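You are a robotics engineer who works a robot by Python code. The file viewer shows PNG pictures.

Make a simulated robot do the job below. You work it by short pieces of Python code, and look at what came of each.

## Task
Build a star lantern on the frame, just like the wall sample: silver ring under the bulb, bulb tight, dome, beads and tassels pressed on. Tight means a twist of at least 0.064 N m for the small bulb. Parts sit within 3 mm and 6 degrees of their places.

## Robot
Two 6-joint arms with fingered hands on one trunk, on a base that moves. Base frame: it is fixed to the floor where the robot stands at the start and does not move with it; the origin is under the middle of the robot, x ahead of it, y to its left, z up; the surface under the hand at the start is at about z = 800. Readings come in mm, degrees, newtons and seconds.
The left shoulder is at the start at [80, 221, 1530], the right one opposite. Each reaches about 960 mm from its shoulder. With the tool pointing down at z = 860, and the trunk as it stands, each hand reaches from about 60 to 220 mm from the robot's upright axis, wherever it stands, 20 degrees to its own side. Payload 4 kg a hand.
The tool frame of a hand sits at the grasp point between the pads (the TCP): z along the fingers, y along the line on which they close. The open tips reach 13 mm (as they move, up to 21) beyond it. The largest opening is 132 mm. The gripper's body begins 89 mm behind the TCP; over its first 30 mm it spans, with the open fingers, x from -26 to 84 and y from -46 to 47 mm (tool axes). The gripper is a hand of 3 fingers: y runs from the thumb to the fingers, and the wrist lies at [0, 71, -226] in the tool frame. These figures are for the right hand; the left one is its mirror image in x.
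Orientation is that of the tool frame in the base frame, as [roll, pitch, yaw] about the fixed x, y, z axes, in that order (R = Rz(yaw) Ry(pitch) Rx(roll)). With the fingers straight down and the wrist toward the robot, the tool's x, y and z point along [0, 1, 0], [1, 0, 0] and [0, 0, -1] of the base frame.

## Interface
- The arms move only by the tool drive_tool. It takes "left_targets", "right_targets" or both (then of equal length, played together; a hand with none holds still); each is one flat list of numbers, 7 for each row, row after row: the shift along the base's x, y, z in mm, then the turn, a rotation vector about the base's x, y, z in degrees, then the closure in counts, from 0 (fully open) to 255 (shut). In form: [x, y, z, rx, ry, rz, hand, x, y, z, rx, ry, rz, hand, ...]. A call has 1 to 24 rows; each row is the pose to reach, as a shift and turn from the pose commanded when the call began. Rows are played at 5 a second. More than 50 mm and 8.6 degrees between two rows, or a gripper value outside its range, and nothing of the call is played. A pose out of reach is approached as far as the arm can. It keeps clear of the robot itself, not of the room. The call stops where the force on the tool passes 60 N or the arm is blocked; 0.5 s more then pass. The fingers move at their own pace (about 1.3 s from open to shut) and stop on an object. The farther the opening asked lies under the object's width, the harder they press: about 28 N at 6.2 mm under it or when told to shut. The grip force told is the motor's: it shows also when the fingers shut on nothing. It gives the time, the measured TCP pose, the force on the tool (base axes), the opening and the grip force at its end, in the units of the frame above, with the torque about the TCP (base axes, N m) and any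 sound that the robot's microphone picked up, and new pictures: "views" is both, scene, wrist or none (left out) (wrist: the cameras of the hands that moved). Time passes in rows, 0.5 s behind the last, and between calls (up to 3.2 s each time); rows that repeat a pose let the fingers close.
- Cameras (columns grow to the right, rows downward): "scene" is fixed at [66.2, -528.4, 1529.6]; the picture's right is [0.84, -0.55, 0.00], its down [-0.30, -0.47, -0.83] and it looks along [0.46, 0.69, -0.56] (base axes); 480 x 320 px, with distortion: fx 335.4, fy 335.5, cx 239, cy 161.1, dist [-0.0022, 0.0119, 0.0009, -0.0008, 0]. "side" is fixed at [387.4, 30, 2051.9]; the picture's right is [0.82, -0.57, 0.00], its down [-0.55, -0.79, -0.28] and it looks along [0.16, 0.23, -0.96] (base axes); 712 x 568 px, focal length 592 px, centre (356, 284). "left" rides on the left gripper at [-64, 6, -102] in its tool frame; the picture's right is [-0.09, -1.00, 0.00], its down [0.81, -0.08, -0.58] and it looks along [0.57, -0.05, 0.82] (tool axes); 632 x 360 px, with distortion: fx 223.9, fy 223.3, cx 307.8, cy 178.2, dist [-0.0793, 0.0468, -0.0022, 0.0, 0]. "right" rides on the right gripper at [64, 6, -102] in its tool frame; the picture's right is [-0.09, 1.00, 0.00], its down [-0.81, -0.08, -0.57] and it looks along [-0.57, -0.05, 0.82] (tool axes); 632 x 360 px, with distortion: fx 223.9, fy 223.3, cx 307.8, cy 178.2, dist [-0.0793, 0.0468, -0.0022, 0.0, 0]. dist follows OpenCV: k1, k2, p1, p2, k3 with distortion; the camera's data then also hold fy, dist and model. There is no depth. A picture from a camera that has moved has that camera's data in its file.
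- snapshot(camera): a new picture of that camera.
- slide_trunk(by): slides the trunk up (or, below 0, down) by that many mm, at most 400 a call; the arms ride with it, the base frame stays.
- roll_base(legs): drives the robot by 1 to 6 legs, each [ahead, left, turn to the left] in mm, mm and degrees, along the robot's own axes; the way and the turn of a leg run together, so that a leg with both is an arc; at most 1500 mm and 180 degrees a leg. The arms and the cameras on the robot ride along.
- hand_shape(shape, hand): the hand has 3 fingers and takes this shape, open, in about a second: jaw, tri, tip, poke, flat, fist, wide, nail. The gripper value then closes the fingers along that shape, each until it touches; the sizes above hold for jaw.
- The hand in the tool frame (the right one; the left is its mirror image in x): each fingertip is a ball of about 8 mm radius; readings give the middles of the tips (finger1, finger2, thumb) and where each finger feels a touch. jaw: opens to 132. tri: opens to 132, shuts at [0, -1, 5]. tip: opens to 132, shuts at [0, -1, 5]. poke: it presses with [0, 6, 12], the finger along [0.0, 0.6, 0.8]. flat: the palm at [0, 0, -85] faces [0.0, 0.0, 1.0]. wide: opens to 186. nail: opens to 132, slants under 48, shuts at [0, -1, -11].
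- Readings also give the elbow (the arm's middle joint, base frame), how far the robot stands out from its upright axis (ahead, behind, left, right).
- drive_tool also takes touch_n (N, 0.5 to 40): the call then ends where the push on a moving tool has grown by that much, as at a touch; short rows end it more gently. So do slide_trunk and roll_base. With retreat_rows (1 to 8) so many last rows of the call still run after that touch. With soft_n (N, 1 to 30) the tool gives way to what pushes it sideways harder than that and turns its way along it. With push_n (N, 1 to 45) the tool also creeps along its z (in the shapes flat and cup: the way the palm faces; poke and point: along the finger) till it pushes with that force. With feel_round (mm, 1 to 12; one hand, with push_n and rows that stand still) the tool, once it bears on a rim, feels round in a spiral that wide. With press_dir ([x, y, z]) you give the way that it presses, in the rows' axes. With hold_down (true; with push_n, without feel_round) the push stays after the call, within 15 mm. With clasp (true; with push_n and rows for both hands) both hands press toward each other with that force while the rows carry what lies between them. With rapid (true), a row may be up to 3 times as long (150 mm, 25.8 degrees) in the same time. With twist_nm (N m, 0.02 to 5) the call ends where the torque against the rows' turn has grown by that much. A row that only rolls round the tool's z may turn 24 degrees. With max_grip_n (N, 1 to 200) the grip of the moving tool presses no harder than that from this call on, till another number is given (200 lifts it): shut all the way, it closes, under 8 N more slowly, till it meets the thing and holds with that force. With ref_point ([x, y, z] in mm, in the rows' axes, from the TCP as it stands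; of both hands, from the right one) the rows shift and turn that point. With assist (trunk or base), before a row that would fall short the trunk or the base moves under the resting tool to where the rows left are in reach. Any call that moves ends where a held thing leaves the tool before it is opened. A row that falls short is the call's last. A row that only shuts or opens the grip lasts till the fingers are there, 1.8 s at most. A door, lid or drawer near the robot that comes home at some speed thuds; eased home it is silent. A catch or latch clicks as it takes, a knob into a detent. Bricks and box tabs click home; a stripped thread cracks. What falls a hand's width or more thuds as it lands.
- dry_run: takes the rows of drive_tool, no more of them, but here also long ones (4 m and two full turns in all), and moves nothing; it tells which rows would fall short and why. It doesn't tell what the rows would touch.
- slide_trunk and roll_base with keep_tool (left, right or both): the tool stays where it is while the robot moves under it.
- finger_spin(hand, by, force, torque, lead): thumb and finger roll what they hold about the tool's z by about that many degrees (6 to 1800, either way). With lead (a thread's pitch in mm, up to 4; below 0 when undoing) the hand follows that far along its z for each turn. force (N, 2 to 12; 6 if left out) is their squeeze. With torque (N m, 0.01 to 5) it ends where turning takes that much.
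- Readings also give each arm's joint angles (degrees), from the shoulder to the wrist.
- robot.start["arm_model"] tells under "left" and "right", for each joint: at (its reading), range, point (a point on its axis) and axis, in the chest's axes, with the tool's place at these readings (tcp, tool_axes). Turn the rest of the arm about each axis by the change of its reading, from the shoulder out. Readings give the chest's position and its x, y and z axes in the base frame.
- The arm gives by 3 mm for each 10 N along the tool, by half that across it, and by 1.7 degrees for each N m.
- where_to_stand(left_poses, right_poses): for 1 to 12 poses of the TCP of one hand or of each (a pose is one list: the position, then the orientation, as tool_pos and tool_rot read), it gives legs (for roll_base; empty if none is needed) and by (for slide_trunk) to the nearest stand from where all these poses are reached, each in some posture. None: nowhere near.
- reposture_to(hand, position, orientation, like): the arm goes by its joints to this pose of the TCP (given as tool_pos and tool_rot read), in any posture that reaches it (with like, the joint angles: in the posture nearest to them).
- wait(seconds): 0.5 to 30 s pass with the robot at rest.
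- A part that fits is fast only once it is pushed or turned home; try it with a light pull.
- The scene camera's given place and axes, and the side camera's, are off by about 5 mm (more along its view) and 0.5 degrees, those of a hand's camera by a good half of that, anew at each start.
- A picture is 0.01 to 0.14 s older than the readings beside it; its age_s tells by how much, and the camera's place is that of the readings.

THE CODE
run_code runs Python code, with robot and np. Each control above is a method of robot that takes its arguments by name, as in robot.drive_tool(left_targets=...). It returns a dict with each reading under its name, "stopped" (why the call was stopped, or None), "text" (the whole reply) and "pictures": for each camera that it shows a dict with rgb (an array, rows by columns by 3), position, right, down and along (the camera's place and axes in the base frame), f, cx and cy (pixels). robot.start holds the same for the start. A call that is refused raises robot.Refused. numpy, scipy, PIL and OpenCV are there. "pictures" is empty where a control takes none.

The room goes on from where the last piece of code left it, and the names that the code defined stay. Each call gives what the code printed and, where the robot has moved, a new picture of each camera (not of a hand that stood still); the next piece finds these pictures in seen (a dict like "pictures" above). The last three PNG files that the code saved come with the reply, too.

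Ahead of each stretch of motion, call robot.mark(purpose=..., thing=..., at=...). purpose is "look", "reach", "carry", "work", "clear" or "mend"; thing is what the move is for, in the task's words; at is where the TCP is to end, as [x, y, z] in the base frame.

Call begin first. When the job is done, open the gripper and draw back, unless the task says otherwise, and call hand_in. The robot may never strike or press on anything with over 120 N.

Request:
begin()

```text
The code runs in /workdir/runs/start0.
t: 0.0
left_tool_pos: [530.2, 685.5, 1109.6]
left_tool_rot: [-179.9, 0.1, 90.0]
left_wrist_force: [-0.6, 0.0, 0.4]
left_ft_torque: [0.02, 0.0, -0.01]
left_grip_width: 132.1
left_grasp_force: 0.1
left_shape: jaw
left_fingertips: [[-11.9, 74.4, 4.6], [11.8, 74.1, 4.0], [-0.8, -74.7, 4.5]]
left_joint angles: [41.8, 73.8, 0.0, 1.5, -26.3, -105.5, -41.9]
left_elbow: [357.1, 465.7, 1463.1]
right_tool_pos: [681.0, -34.2, 1110.6]
right_tool_rot: [-179.9, 0.1, 90.0]
right_wrist_force: [-0.2, 0.2, -0.9]
right_ft_torque: [0.0, 0.02, -0.02]
right_grip_width: 131.6
right_grasp_force: 0.1
right_shape: jaw
right_fingertips: [[11.2, 74.4, 5.0], [-11.5, 74.9, 4.7], [0.0, -75.3, 3.5]]
right_joint angles: [-15.3, 73.3, 0.0, 2.6, 10.8, -114.4, 16.4]
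right_elbow: [439.2, -125.1, 1460.9]
trunk travel left (down, up): [-783.0, 57.0]
robot x, y, heading: [-1.6, 2.1, 0.1]
stands out: [815.0, 290.0, 739.0, 306.0]
chest position: [7.6, 3.1, 1530.0]
chest axes: [[1.0, 0.0, -0.0039], [0.0, 1.0, -0.002], [0.0039, 0.002, 1.0]]
at 0 s; pictures: scene, right, left, side
```

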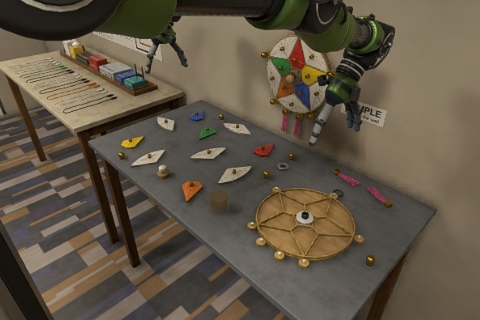

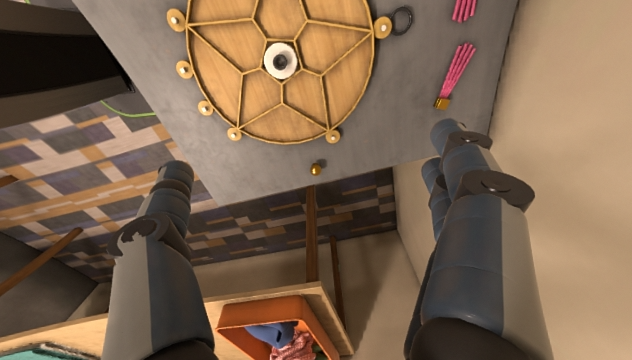

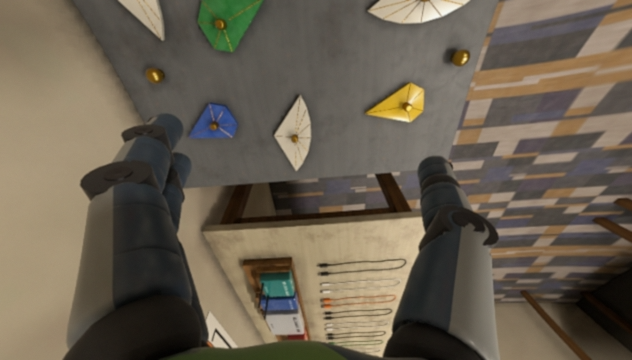

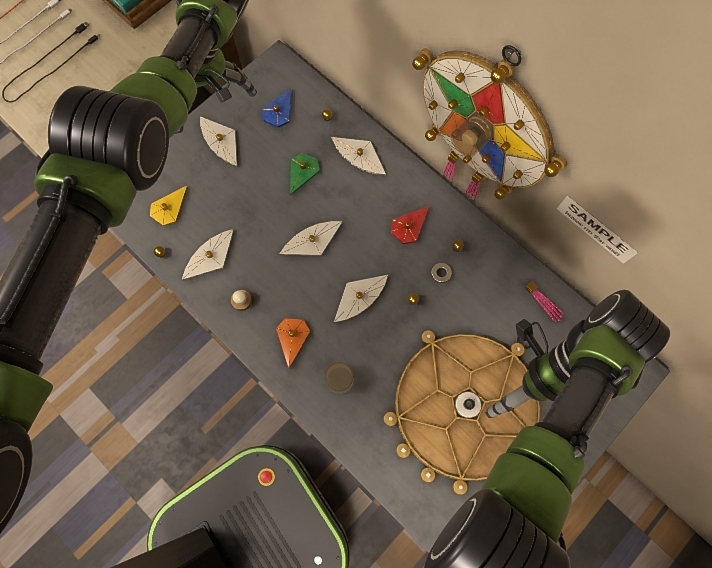

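```python
import cv2, os
from PIL import Image
print(robot.start.keys())
for k,v in robot.start['pictures'].items():
    print(k,{a:(b if a!='rgb' else b.shape) for a,b in v.items()})
print(robot.start['arm_model'])
def crop(img,x0,y0,x1,y1,s,name):
    im=Image.fromarray(img[y0:y1,x0:x1]).resize(((x1-x0)*s,(y1-y0)*s),Image.BICUBIC); im.save(name); return im
P=robot.start['pictures']
crop(P['side']['rgb'],390,30,590,220,5,'a.png')
crop(P['scene']['rgb'],240,20,360,150,7,'b.png')
crop(P['side']['rgb'],300,220,600,510,4,'c.png')
print(os.getcwd())
```

```text
dict_keys(['stopped', 'text', 't', 'left_tool_pos', 'left_tool_rot', 'left_wrist_force', 'left_ft_torque', 'left_grip_width', 'left_grasp_force', 'left_shape', 'left_fingertips', 'left_joint angles', 'left_elbow', 'right_tool_pos', 'right_tool_rot', 'right_wrist_force', 'right_ft_torque', 'right_grip_width', 'right_grasp_force', 'right_shape', 'right_fingertips', 'right_joint angles', 'right_elbow', 'trunk travel left (down, up)', 'robot x, y, heading', 'stands out', 'chest position', 'chest axes', 'pictures', 'arm_model'])
scene {'position': array([  66.2, -528.4, 1529.6]), 'right': array([ 0.8366, -0.5478,  0.    ]), 'down': array([-0.305 , -0.4658, -0.8307]), 'along': array([ 0.4551,  0.6949, -0.5568]), 'f': 335.4, 'cx': 239.0, 'cy': 161.1, 'fy': 335.5, 'dist': array([-0.0022,  0.0119,  0.0009, -0.0008,  0.    ]), 'model': 'radial', 'age_s': 0.108, 'rgb': (320, 480, 3)}
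right {'position': array([ 687.9,   29.8, 1212.7]), 'right': array([ 0.9957, -0.0931, -0.0018]), 'down': array([-0.0751, -0.8142,  0.5757]), 'along': array([-0.055 , -0.5731, -0.8176]), 'f': 223.9, 'cx': 307.8, 'cy': 178.2, 'fy': 223.3, 'dist': array([-0.0793,  0.0468, -0.0022,  0.    ,  0.    ]), 'model': 'radial', 'age_s': 0.028, 'rgb': (360, 632, 3)}
left {'position': array([ 537. ,  620.1, 1211.9]), 'right': array([-0.9958, -0.0924,  0.002 ]), 'down': array([-0.0744,  0.8152,  0.5744]), 'along': array([-0.0547,  0.5718, -0.8186]), 'f': 223.9, 'cx': 307.8, 'cy': 178.2, 'fy': 223.3, 'dist': array([-0.0793,  0.0468, -0.0022,  0.    ,  0.    ]), 'model': 'radial', 'age_s': 0.049, 'rgb': (360, 632, 3)}
side {'position': array([ 387.4,   30. , 2051.9]), 'right': array([ 0.8212, -0.5707,  0.    ]), 'down': array([-0.5475, -0.7878, -0.2821]), 'along': array([ 0.161 ,  0.2316, -0.9594]), 'f': 592.4, 'cx': 356.0, 'cy': 284.0, 'age_s': 0.086, 'rgb': (568, 712, 3)}
{'left': {'at': [41.77, 73.83, 0.0, 1.48, -26.31, -105.52, -41.94], 'range': [[-107.0, 107.0], [-66.0, 124.0], [0.0, 0.0], [2.0, 147.0], [-164.0, 164.0], [-115.0, 115.0], [-172.0, 172.0]], 'point': [[73.7, 217.6, 104.5], [74.1, 217.8, 0.9], [154.8, 289.9, -30.0], [350.8, 464.9, -65.6], [422.8, 529.1, -129.6], [590.9, 679.1, -187.7], [546.2, 679.2, -241.6]], 'axis': [[-0.0039, -0.002, 1.0], [0.6661, -0.7458, 0.0011], [0.0, 0.0, 0.0], [0.6661, -0.7458, 0.0011], [-0.7224, -0.6448, 0.2495], [0.515, -0.7426, -0.4282], [0.6379, -0.0017, 0.7701]], 'slides': [False, False, False, False, False, False, False], 'tcp': [521.6, 679.6, -413.7], 'tool_axes': [[-0.0003, 1.0, 0.0024], [1.0, 0.0003, 0.0063], [0.0063, 0.0024, -1.0]]}, 'right': {'at': [-15.35, 73.3, 0.0, 2.63, 10.76, -114.39, 16.36], 'range': [[-107.0, 107.0], [-66.0, 124.0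], [0.0, 0.0], [2.0, 147.0], [-164.0, 164.0], [-115.0, 115.0], [-172.0, 172.0]], 'point': [[73.7, -224.0, 103.6], [74.1, -223.8, 0.0], [178.1, -195.2, -31.9], [431.2, -125.7, -69.8], [524.9, -100.0, -132.8], [742.7, -40.1, -188.4], [698.0, -40.0, -242.3]], 'axis': [[0.0039, 0.002, -1.0], [0.2647, -0.9643, -0.0009], [0.0, 0.0, 0.0], [0.2647, -0.9643, -0.0009], [0.9363, 0.2572, -0.239], [0.2169, -0.959, -0.1821], [-0.638, 0.0019, -0.77]], 'slides': [False, False, False, False, False, False, False], 'tcp': [673.4, -39.6, -414.5], 'tool_axes': [[-0.0001, 1.0, 0.0026], [1.0, 0.0001, 0.0062], [0.0062, 0.0026, -1.0]]}}
/workdir/runs/start0
at 0 s; pictures: a.png, b.png, c.png
```

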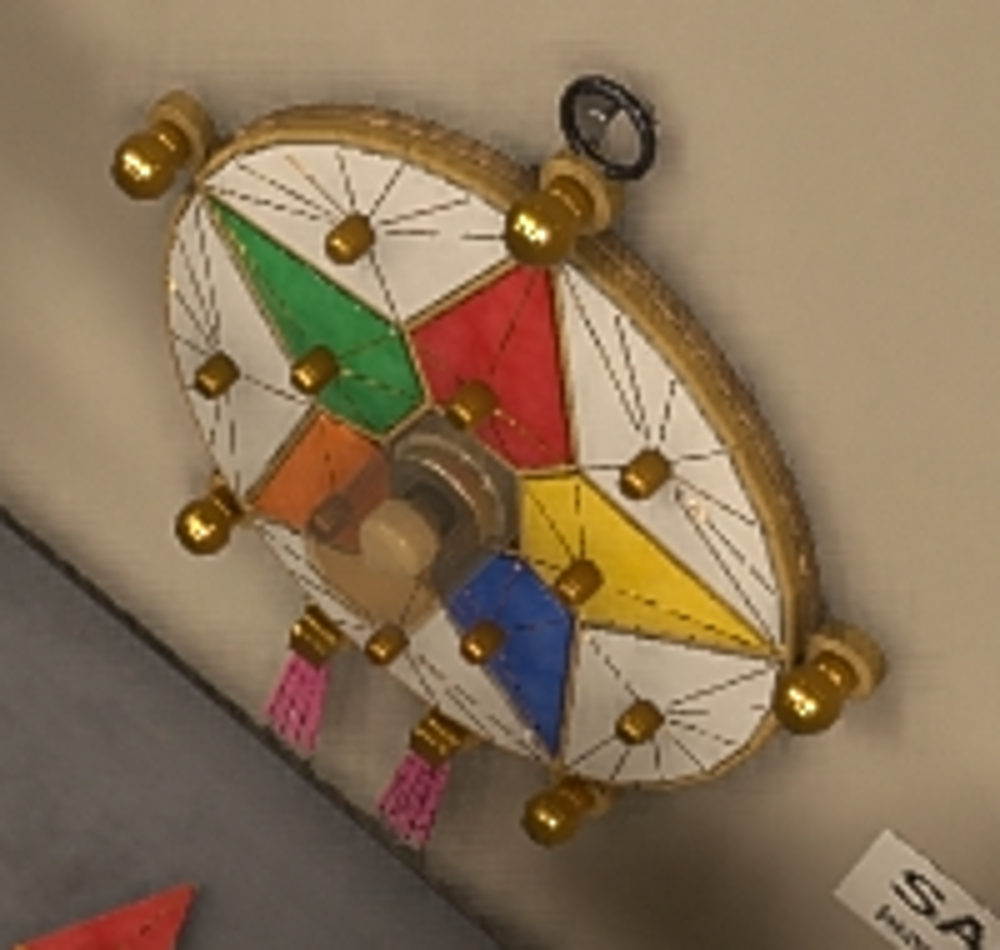

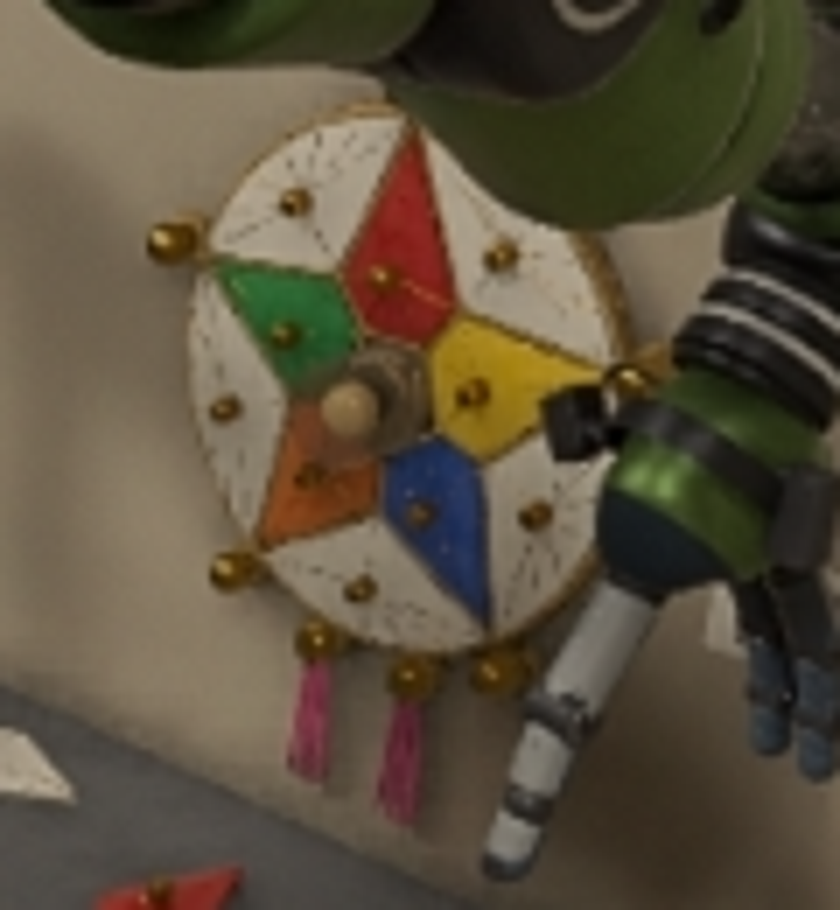

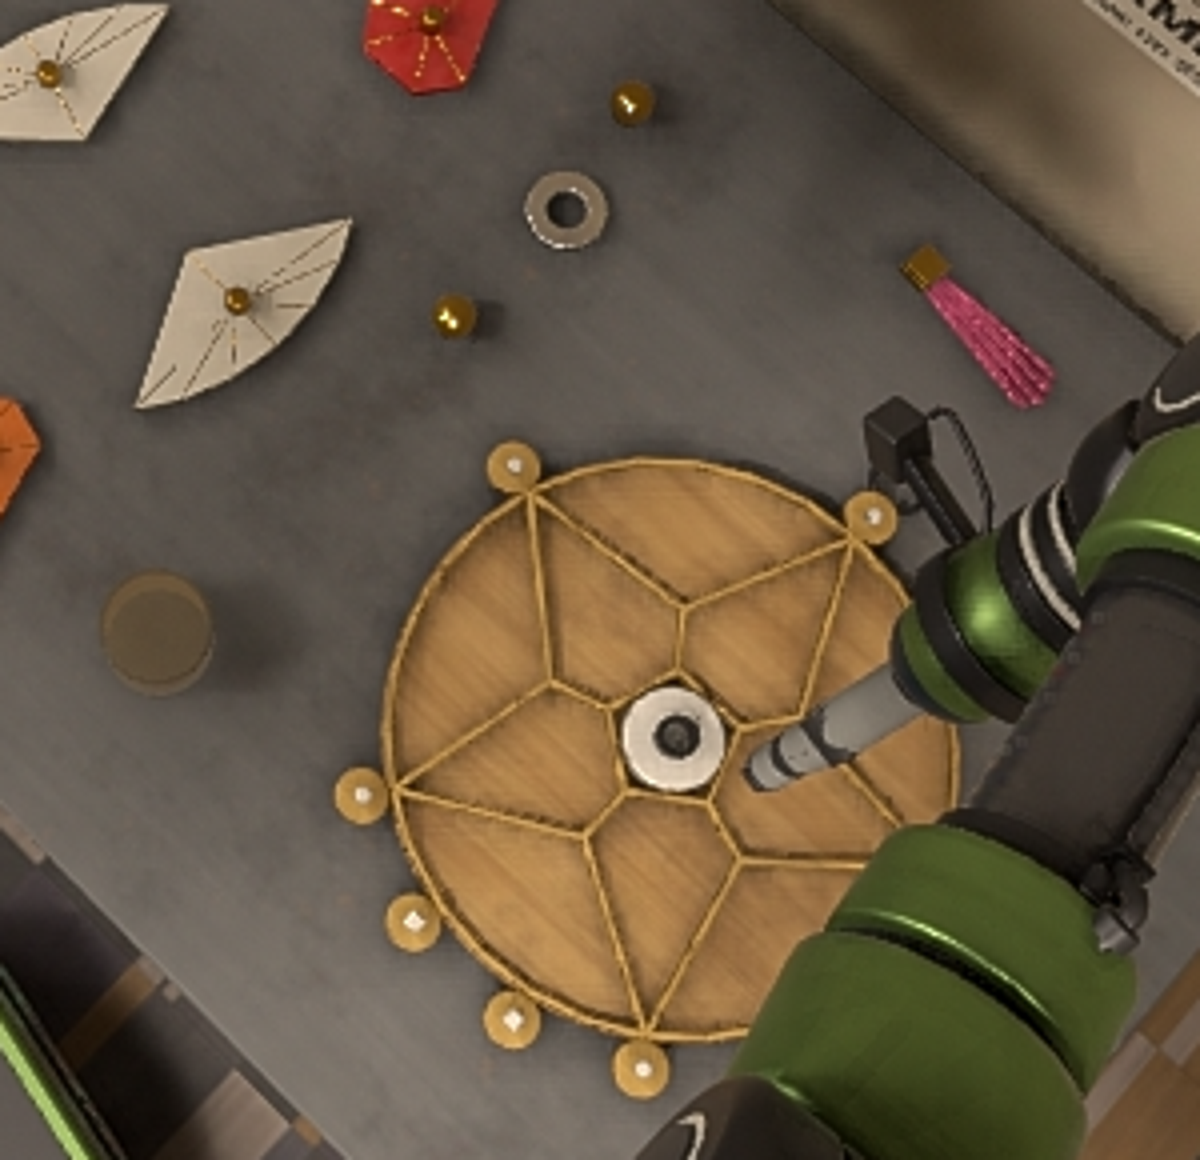

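```python
crop(P['side']['rgb'],130,70,470,400,4,'a.png')
crop(P['right']['rgb'],150,0,520,200,4,'b.png')
crop(P['scene']['rgb'],100,100,420,290,5,'c.png')
```

```text
at 0 s; pictures: a.png, b.png, c.png
```

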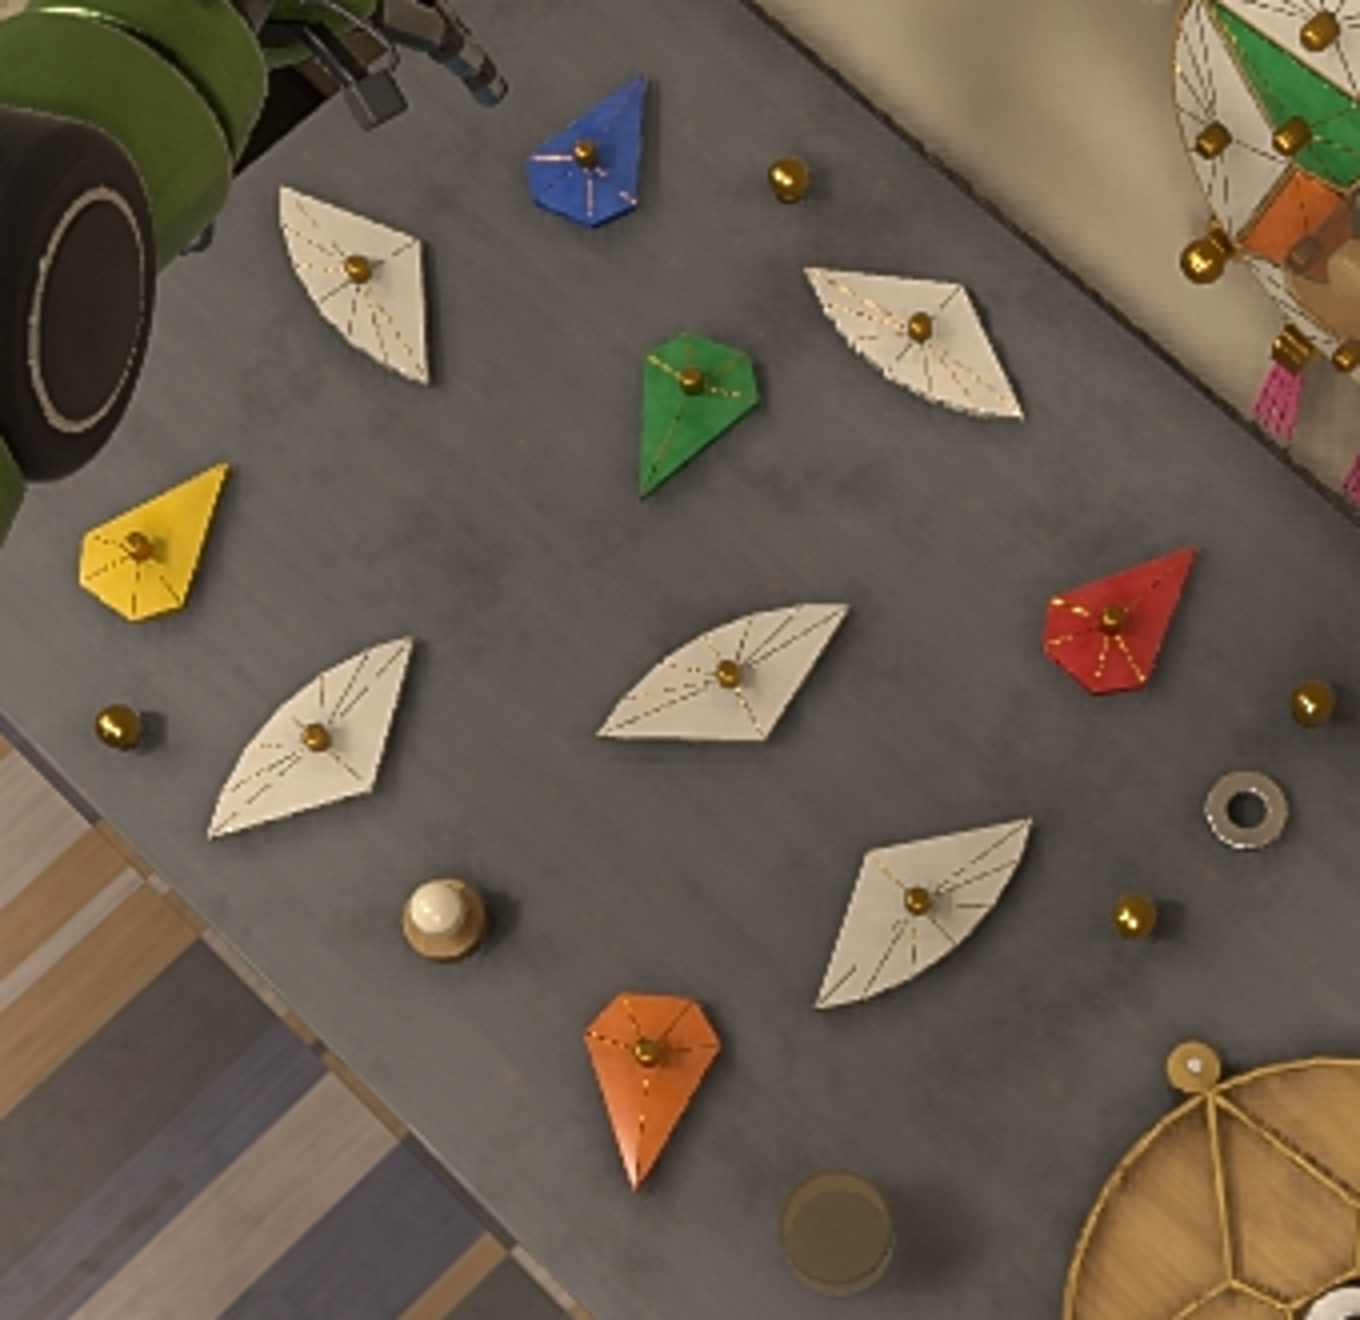

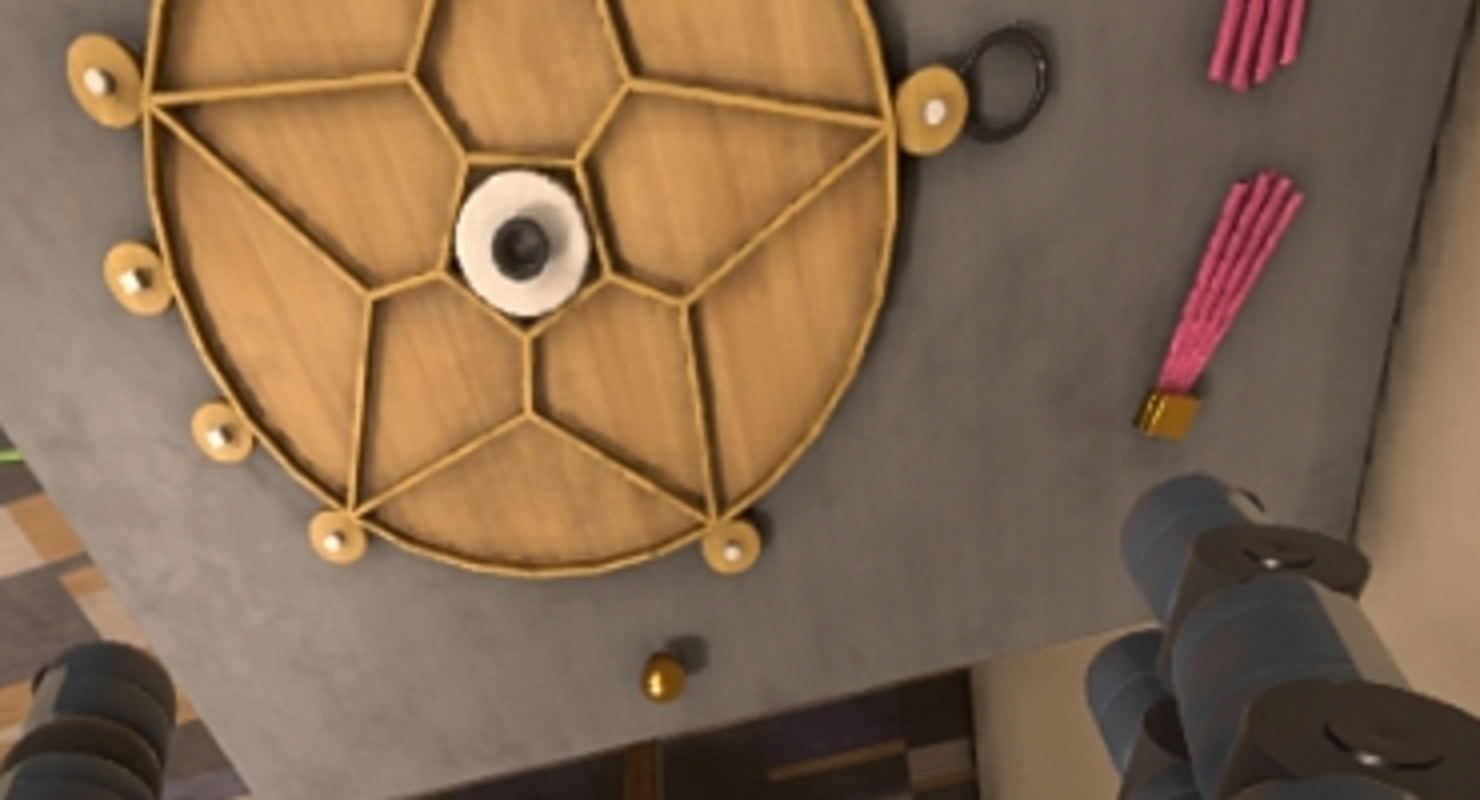

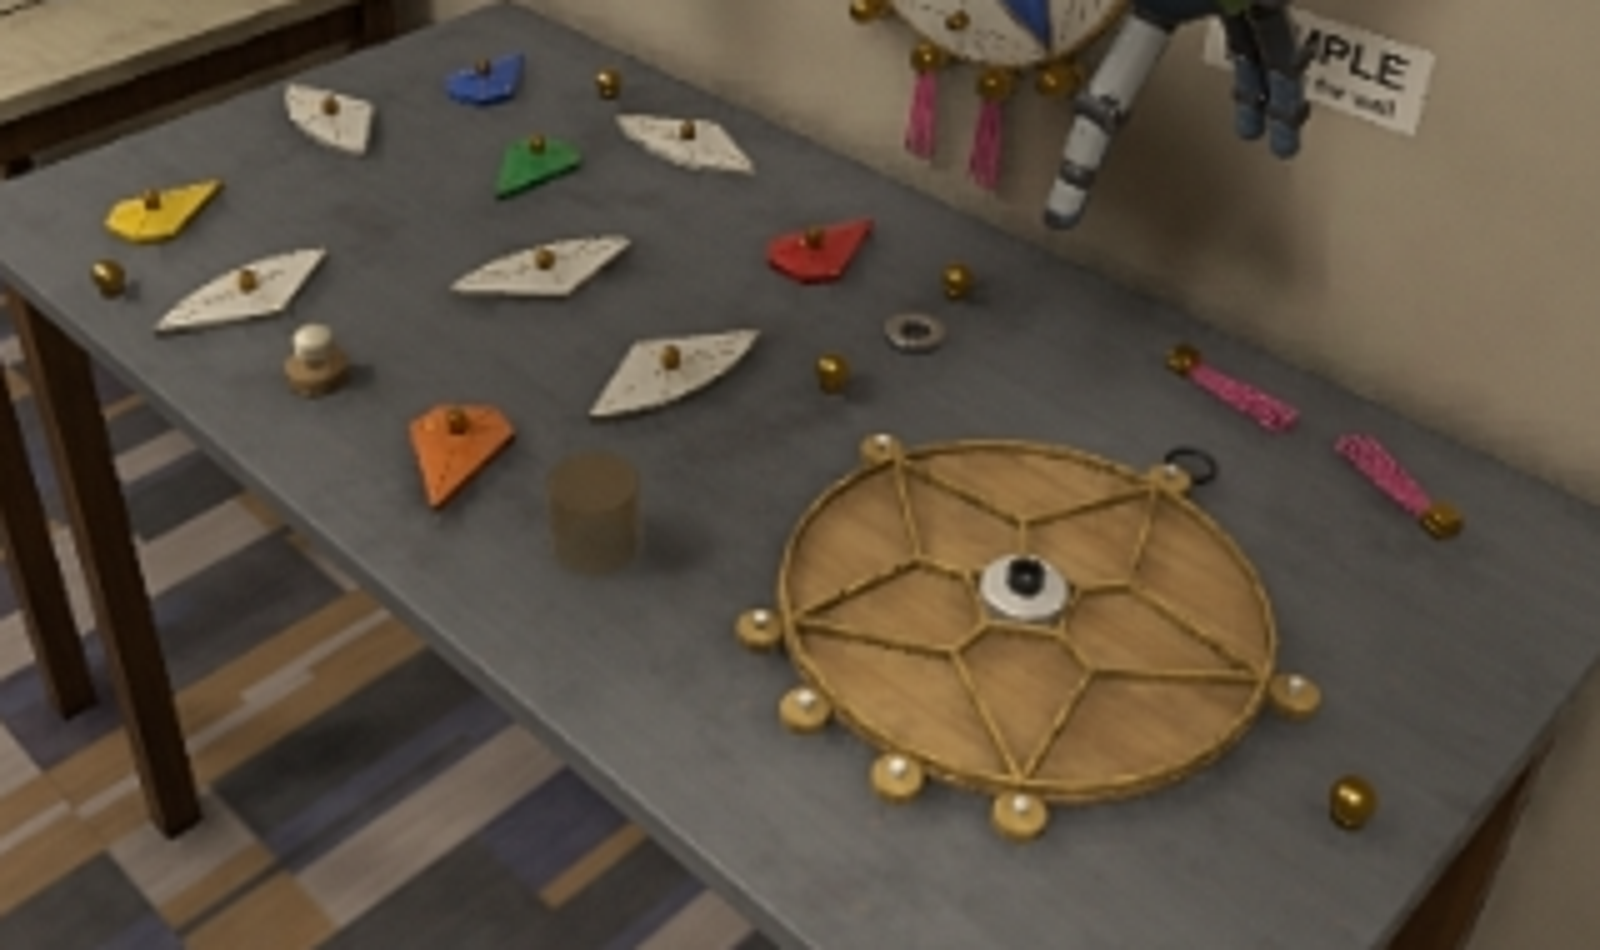

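```python
from scipy.spatial.transform import Rotation as Rot
from scipy.optimize import least_squares
import copy
def camR(c):
    R=np.array([c['right'],c['down'],c['along']],float)
    u,s,vt=np.linalg.svd(R); return u@vt
def camK(c): return np.array([[c['f'],0,c['cx']],[0,c.get('fy',c['f']),c['cy']],[0,0,1.]])
def camD(c): return np.array(c.get('dist',np.zeros(5)),float)
def proj(c,X):
    X=np.atleast_2d(np.array(X,float)); Y=(X-c['position'])@camR(c).T
    x=Y[:,0]/Y[:,2]; y=Y[:,1]/Y[:,2]; k1,k2,p1,p2,k3=camD(c); r2=x*x+y*y
    g=1+k1*r2+k2*r2*r2+k3*r2**3
    xd=x*g+2*p1*x*y+p2*(r2+2*x*x); yd=y*g+p1*(r2+2*y*y)+2*p2*x*y
    K=camK(c); return np.stack([K[0,0]*xd+K[0,2],K[1,1]*yd+K[1,2]],1)
def ray(c,uv):
    uv=np.atleast_2d(np.array(uv,float))
    n=cv2.undistortPointsIter(uv.reshape(-1,1,2),camK(c),camD(c),None,None,(cv2.TERM_CRITERIA_COUNT|cv2.TERM_CRITERIA_EPS,50,1e-9)).reshape(-1,2)
    d=np.c_[n,np.ones(len(n))]@camR(c); return d/np.linalg.norm(d,axis=1)[:,None]
def onz(c,uv,z):
    d=ray(c,uv); t=(z-c['position'][2])/d[:,2]; return c['position']+d*t[:,None]
def tri(obs):
    A=np.zeros((3,3));b=np.zeros(3)
    for c,uv in obs:
        d=ray(c,uv)[0]; M=np.eye(3)-np.outer(d,d); A+=M; b+=M@c['position']
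    X=np.linalg.solve(A,b); return X,[np.round(proj(c,X)[0]-uv,2) for c,uv in obs]
def avgsnap(cam,n=6):
    ims=[]
    for i in range(n):
        r=robot.snapshot(camera=cam); c=r['pictures'][cam]; ims.append(c['rgb'].astype(float))
    c=dict(c); c['rgb']=np.clip(np.mean(ims,0)+.5,0,255).astype(np.uint8); c['std']=np.std(ims,0).mean(); c['r']=r; return c
S0={k:avgsnap(k,5) for k in ['side','scene','right','left']}
for k in S0: print(k,S0[k]['std'],S0[k]['position'],S0[k]['r'].get('t'))
print(S0['left']['r']['text'])
def ortho(c,x0,x1,y0,y1,z,s,grid=None):
    # picture: up = +x, left = +y
    W=int((y1-y0)*s);H=int((x1-x0)*s)
    yy,xx=np.meshgrid(y1-(np.arange(W)+.5)/s,x1-(np.arange(H)+.5)/s)
    uv=proj(c,np.c_[xx.ravel(),yy.ravel(),np.full(xx.size,z)]).astype(np.float32)
    im=cv2.remap(c['rgb'],uv[:,0].reshape(H,W),uv[:,1].reshape(H,W),cv2.INTER_CUBIC)
    if grid:
        for x in np.arange(np.ceil(x0/grid)*grid,x1,grid):
            v=int((x1-x)*s); cv2.line(im,(0,v),(12,v),(0,255,255),1); cv2.putText(im,str(int(x)),(14,v+4),0,.4,(0,255,255),1)
            for y in np.arange(np.ceil(y0/grid)*grid,y1,grid):
                u=int((y1-y)*s); cv2.drawMarker(im,(u,v),(0,255,255),cv2.MARKER_CROSS,5,1)
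        for y in np.arange(np.ceil(y0/grid)*grid,y1,grid):
            u=int((y1-y)*s); cv2.line(im,(u,0),(u,12),(0,255,255),1); cv2.putText(im,str(int(y)),(u-12,24),0,.4,(0,255,255),1)
    return im
Image.fromarray(ortho(S0['side'],250,1050,-450,950,800,1.1,100)).save('a.png')
Image.fromarray(ortho(S0['scene'],250,1050,-450,950,800,1.1,100)).save('b.png')
```

```text
side 0.6542453655765456 [ 387.4   30.  2051.9] None
scene 0.6400741424670637 [  66.2 -528.4 1529.6] None
right 4.295145081016523 [ 687.9   29.8 1212.7] None
left 2.409405517524266 [ 537.   620.1 1211.9] None
taken
at 0 s; pictures: a.png, b.png
```

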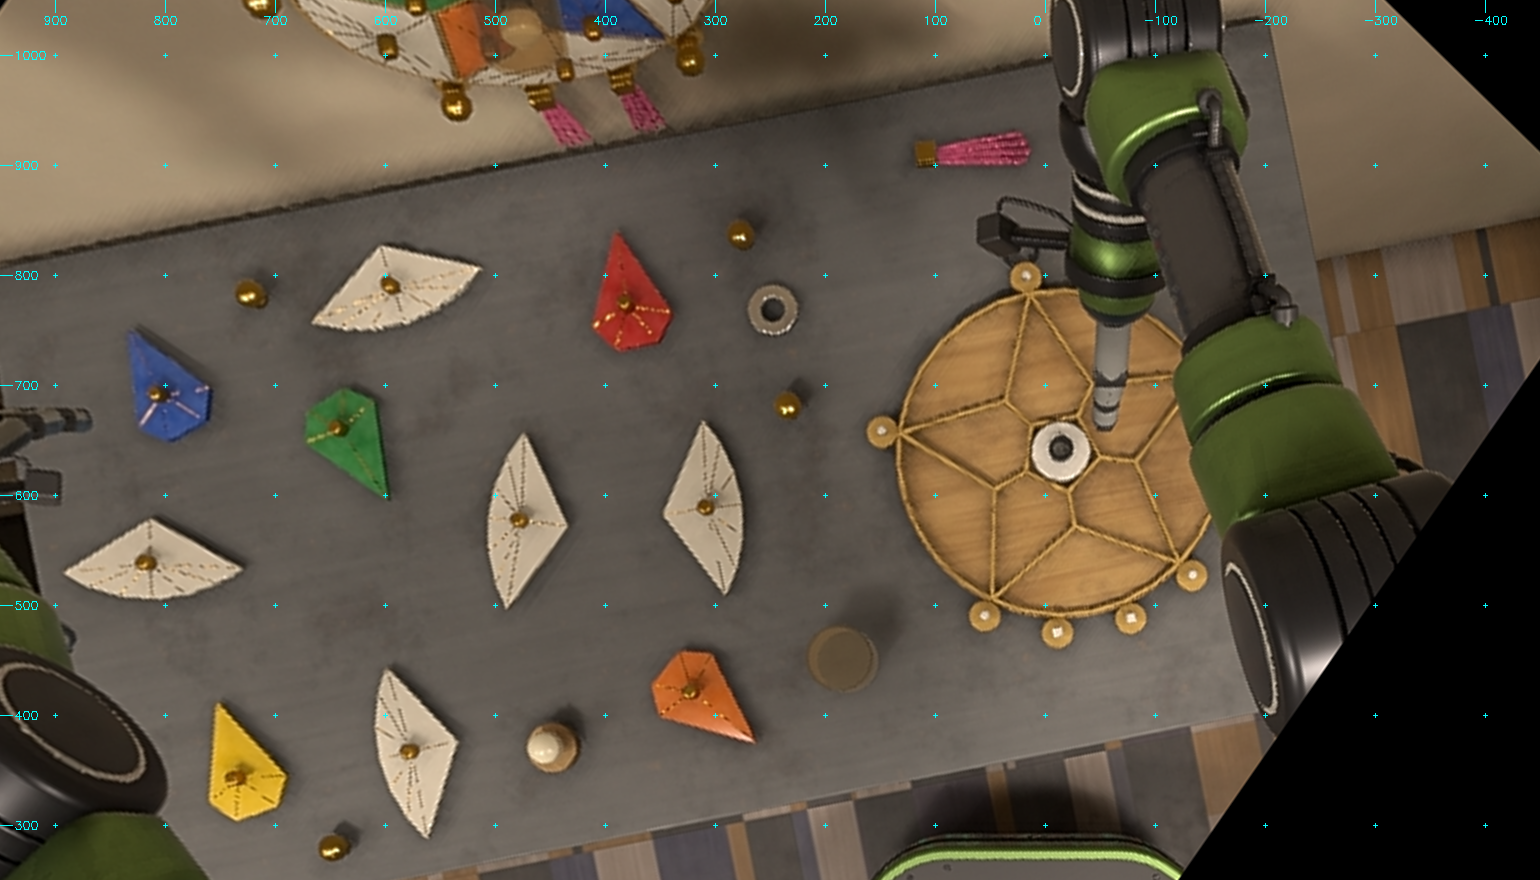

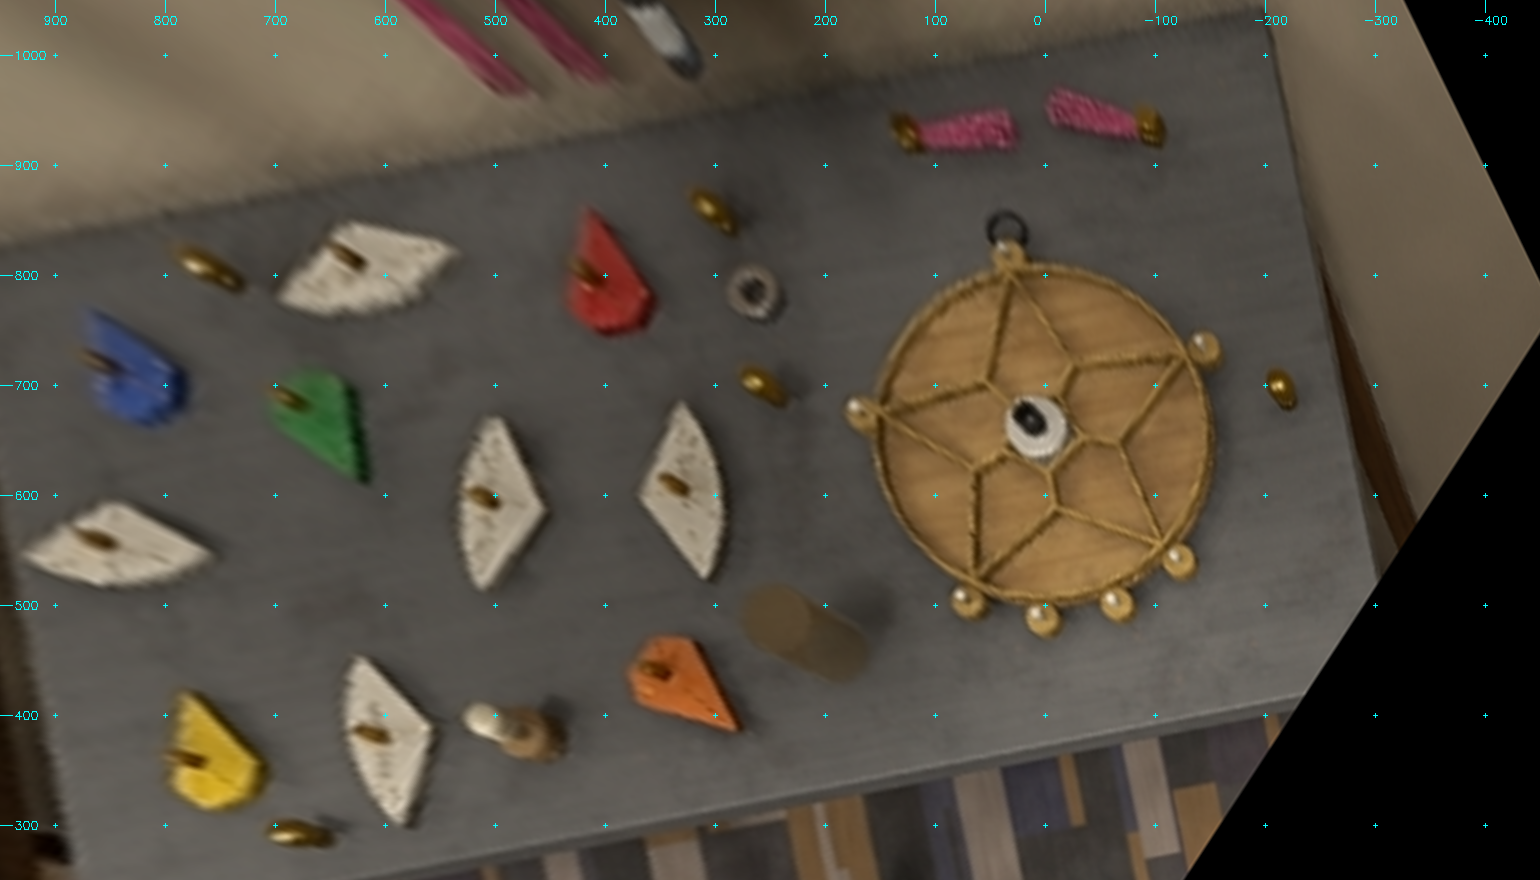

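```python
import time
AM=robot.start['arm_model']
IDX=[0,1,3,4,5,6]
def rodr(a,t):
    a=np.array(a);K=np.array([[0,-a[2],a[1]],[a[2],0,-a[0]],[-a[1],a[0],0]]);return np.eye(3)+np.sin(t)*K+(1-np.cos(t))*K@K
ARM={}
for h in AM:
    m=AM[h]; ax=np.array(m['axis'])[IDX]; ax/=np.linalg.norm(ax,axis=1)[:,None]
    Rt=np.array(m['tool_axes']).T; u,s,vt=np.linalg.svd(Rt)
    ARM[h]=dict(at=np.array(m['at'])[IDX],rng=np.array(m['range'])[IDX],pt=np.array(m['point'])[IDX],ax=ax,tcp=np.array(m['tcp']),Rt=u@vt)
def fk(h,q):
    a=ARM[h];R=np.eye(3);t=np.zeros(3);pts=[];axs=[]
    for i in range(6):
        p=R@a['pt'][i]+t; x=R@a['ax'][i]; pts.append(p);axs.append(x)
        Ri=rodr(x,np.radians(q[i]-a['at'][i])); R=Ri@R; t=Ri@(t-p)+p
    return R@a['tcp']+t,R@a['Rt'],np.array(pts),np.array(axs)
for h in ARM:
    p,R,pts,axs=fk(h,np.zeros(6)); print(h,np.round(p),np.round(R,2));print(np.round(pts,1));print(np.round(axs,3))
    p,R,pts,axs=fk(h,ARM[h]['at']); print('in tool', np.round((pts-p)@R,1), np.round(axs@R,3))
def Rdown(yaw): return Rot.from_euler('xyz',[180,0,yaw],degrees=True).as_matrix()
print(robot.where_to_stand(left_poses=[[690,800,820,180,0,90],[640,-15,830,180,0,90]])['text'])
```

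```text
left [ 168.  220. -934.] [[ 0.    0.76  0.65]
 [ 1.   -0.    0.  ]
 [ 0.    0.65 -0.76]]
[[  73.7  217.6  104.5]
 [  74.1  217.8    0.9]
 [ 113.4  218.6 -373.9]
 [  75.9  218.8 -483.5]
 [  76.8  219.2 -716.1]
 [  77.   219.4 -786.1]]
[[-0.004 -0.002  1.   ]
 [-0.    -1.    -0.002]
 [-0.    -1.    -0.002]
 [-0.004 -0.002  1.   ]
 [ 0.    -1.    -0.002]
 [-0.004 -0.002  1.   ]]
in tool [[-460.6 -444.8 -522.1]
 [-460.7 -445.  -418.5]
 [-213.8 -168.7 -349.7]
 [-149.8  -97.1 -285.1]
 [   0.    70.7 -225.6]
 [   0.    25.7 -171.9]] [[ 0.     0.002 -1.   ]
 [-0.746  0.666  0.001]
 [-0.746  0.666  0.001]
 [-0.644 -0.721 -0.256]
 [-0.744  0.512  0.43 ]
 [-0.     0.643 -0.766]]
right [ 169. -222. -935.] [[-0.    0.76  0.65]
 [ 1.   -0.    0.  ]
 [ 0.    0.65 -0.76]]
[[  73.7 -224.   103.6]
 [  74.1 -223.8   -0. ]
 [ 113.5 -223.  -374.8]
 [  76.  -222.9 -484.3]
 [  76.9 -222.4 -717. ]
 [  77.1 -222.3 -787. ]]
[[ 0.004  0.002 -1.   ]
 [-0.    -1.    -0.002]
 [-0.    -1.    -0.002]
 [ 0.004  0.002 -1.   ]
 [ 0.    -1.    -0.002]
 [ 0.004  0.002 -1.   ]]
in tool [[-1.830e+02 -5.965e+02 -5.223e+02]
 [-1.831e+02 -5.967e+02 -4.187e+02]
 [-8.520e+01 -2.401e+02 -3.464e+02]
 [-5.970e+01 -1.468e+02 -2.828e+02]
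 [ 1.000e-01  7.070e+01 -2.257e+02]
 [ 0.000e+00  2.570e+01 -1.720e+02]] [[-0.001 -0.002  1.   ]
 [-0.964  0.265  0.   ]
 [-0.964  0.265  0.   ]
 [ 0.256  0.935  0.245]
 [-0.96   0.216  0.181]
 [-0.    -0.643  0.766]]
legs: [[300.0, 225.0, 0.0], [0.0, 0.0, -15.0]]
by: -100.0
at 0 s; pictures: scene, side
```

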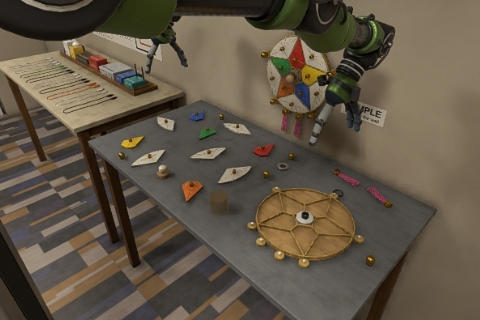

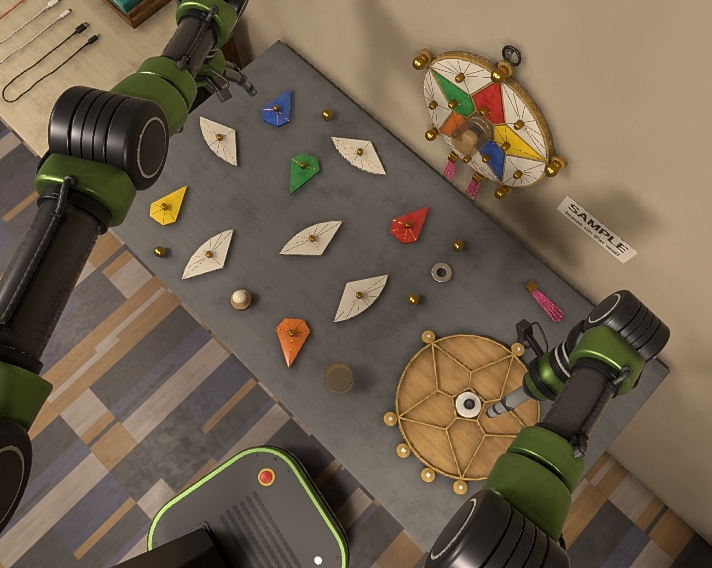

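```python
def wrap(a): return (np.array(a)+180)%360-180
WT=np.array([0,70.7,-225.6]); A6=np.array([0,-0.643,0.766]);A6/=np.linalg.norm(A6)
R0T=np.array([[0,.766,.643],[1,0,0],[0,.643,-.766]])  # tool axes at zero pose (columns)
def Rz(a): a=np.radians(a);return np.array([[np.cos(a),-np.sin(a),0],[np.sin(a),np.cos(a),0],[0,0,1]])
def Ry(a): a=np.radians(a);return np.array([[np.cos(a),0,np.sin(a)],[0,1,0],[-np.sin(a),0,np.cos(a)]])
def Rx(a): a=np.radians(a);return np.array([[1,0,0],[0,np.cos(a),-np.sin(a)],[0,np.sin(a),np.cos(a)]])
E1=np.array([38.0,-375.0]);E2=np.array([-36.5,-342.2]);L1=np.hypot(*E1);L2=np.hypot(*E2)
a1=np.degrees(np.arctan2(E1[0],-E1[1]));a2=np.degrees(np.arctan2(E2[0],-E2[1]))
LIM=np.array([[-107,107],[-66,124],[2,147],[-164,164],[-115,115],[-172,172]],float)
def ik(h,p,R,stand,flip=False):
    # stand: x,y,heading,chest z ; returns q (6), margin, elbow
    sg=1 if h=='left' else -1
    Rb=Rz(stand[2]); sh=np.array([stand[0],stand[1],stand[3]])+Rb@np.array([83,221*sg,0])
    w=Rb.T@(np.array(p)+R@WT-sh); r=np.hypot(w[0],w[1]); az=np.degrees(np.arctan2(w[1],w[0])); d=np.linalg.norm(w)
    if d>L1+L2-1 or d<100: return None,-(d-L1-L2+1)-10,None
    el=np.degrees(np.arctan2(r,-w[2]))
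    al=np.degrees(np.arccos(np.clip((L1*L1+d*d-L2*L2)/(2*L1*d),-1,1))); be=np.degrees(np.arccos(np.clip((L2*L2+d*d-L1*L1)/(2*L2*d),-1,1)))
    q2=el-al-a1; q3=el+be-a2-q2
    Rf=Rz(az)@Ry(-(q2+q3)); M=Rf.T@Rb.T@R@R0T.T   # = Rz(a)Ry(-b)Rz(c)
    b=np.degrees(np.arccos(np.clip(M[2,2],-1,1)))   # Ry(+b) -> q=-b
    a=np.degrees(np.arctan2(M[1,2],M[0,2])); c=np.degrees(np.arctan2(M[2,1],-M[2,0]))
    if flip: a=wrap(a+180);c=wrap(c+180);b=-b
    q=np.array([az*sg,q2,q3,a*sg,-b,c*sg])
    mg=np.min(np.minimum(q-LIM[:,0],LIM[:,1]-q))
    elb=sh+Rb@Rz(az)@Ry(-q2)@np.array([E1[0],0,E1[1]])
    return q,mg,elb
st0=(-1.6,2.1,0.1,1530)
for h in ['left','right']:
    print(h,ik(h,robot.start[h+'_tool_pos'],Rot.from_euler('xyz',robot.start[h+'_tool_rot'],degrees=True).as_matrix(),st0),robot.start[h+'_joint angles'])
def ranges(h,p,st,mg=4,flip=False):
    ys=np.arange(-180,180,5); ok=[ik(h,p,Rdown(y),st,flip)[1]>mg for y in ys]
    return ''.join('#' if o else '.' for o in ok)
parts=dict(red=(775,381),yellow=(343,735),blue=(692,806),orange=(422,321),green=(662,643),W1=(790,594),W2=(538,817),W3=(578,478),W4=(589,308),W5=(367,578),b1=(280,646),b2=(783,722),b3=(838,276),b4=(682,233),b5=(690,-215),ring=(768,247),bulb=(371,447),dome=(452,183),t1=(911,108),t2=(930,-105),frame=(640,-15),ftop=(800,18),fbot=(480,-45),fright=(722,-155))
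for st in [(130,150,10,1400),(130,150,10,1300)]:
  print(st); print(' '*14+''.join('%-6d'%y for y in range(-180,180,30)))
  for k,v in parts.items():
    for h in ['left','right']:
        s=ranges(h,[v[0],v[1],825],st)
        if '#' in s: print('%-7s%-7s'%(k,h)+s)
```

```text
left (None, np.float64(-12.939350426127476), None) [41.8, 73.8, 0.0, 1.5, -26.3, -105.5, -41.9]
right (None, np.float64(-11.828591277614464), None) [-15.3, 73.3, 0.0, 2.6, 10.8, -114.4, 16.4]
(130, 150, 10, 1400)
              -180  -150  -120  -90   -60   -30   0     30    60    90    120   150   
red    left   #################...#####################...........................####
red    right  ..................#######...#######.....................................
yellow left   ...........###################...###################....................
blue   left   ................#########...#########...................................
orange left   ##############...##################.................................####
orange right  ...........###################...###################....................
green  left   ######################....#########################..................###
W1     left   .........############...############....................................
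W2     left   ###########################...############################.............#
W3     left   ###################....###################..............................
W3     right  ............#################...################........................
W4     left   ###############...###################...............................####
W4     right  .....#####################....####################......................
W5     left   ........##################...##################.........................
W5     right  ...................##############...##############......................
b1     left   .............##################...##################....................
b2     left   ......................#...#.............................................
b3     left   .......########...#########.............................................
b3     right  ...............########...########......................................
b4     left   #############....######################........................#########
b4     right  ..#####################....######################.......................
b5     right  #############...####################.............................#######
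ring   left   ##############....###################..............................#####
ring   right  ..#####################...#####################.........................
bulb   left   ...##################..##################...............................
bulb   right  ..........######################....#####################...............
dome   left   ##########...##################.................................########
dome   right  .........##################...##################........................
t1     right  .............#######...#######..........................................
t2     right  ..........######...#######..............................................
frame  left   #########...###################...............................##########
frame  right  ##################...###################...............................#
ftop   right  ##################....#########################..................#######
fbot   left   ######...#######################........................################
fbot   right  ##################..##################..................................
fright right  ##############....####################............................######
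(130, 150, 10, 1300)
              -180  -150  -120  -90   -60   -30   0     30    60    90    120   150   
red    left   ################.....####################...........................####
red    right  ..........###############...###############.............................
yellow left   ...............##############.....##############........................
blue   left   ........################....#################...........................
orange left   .#############....#############.........................................
orange right  ...............##############.....##############........................
green  left   ....##################....##################............................
W1     left   .###################....####################............................
W2     left   ........##################.....##################.......................
W3     left   .....##############....###############..................................
W3     right  ...#########################....#########################...............
W4     left   ##############.....##############.......................................
W4     right  ..........################....################..........................
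W5     left   ............##############...##############.............................
W5     right  ...........#####################....######################..............
b1     left   .................#############....#############.........................
b1     right  .......................###########....###########.......................
b2     left   ...........############...############..................................
b3     left   ###############....###############.....................................#
b3     right  .......###############....################..............................
b4     left   #############....#################..................................####
b4     right  .......################....#################............................
b5     right  ############.....###############.....................................###
ring   left   ##############....#####################..........................#######
ring   right  ...###################.....###################..........................
bulb   left   .......######..................######...................................
bulb   right  ...............#################....################....................
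dome   left   #########....##############.........................................####
dome   right  .............#############....##############............................
t1     right  .....##############....###############..................................
t2     right  .###############...###############......................................
frame  left   ########....######################.........................#############
frame  right  ...##############.....##############....................................
ftop   left   ....#######...#######...................................................
ftop   right  ##################....##################................................
fbot   left   #####.....################...................................###########
fbot   right  ....###########........###########......................................
fright right  ##############....################....................................##
at 0 s; pictures: none, as the robot has not moved
```

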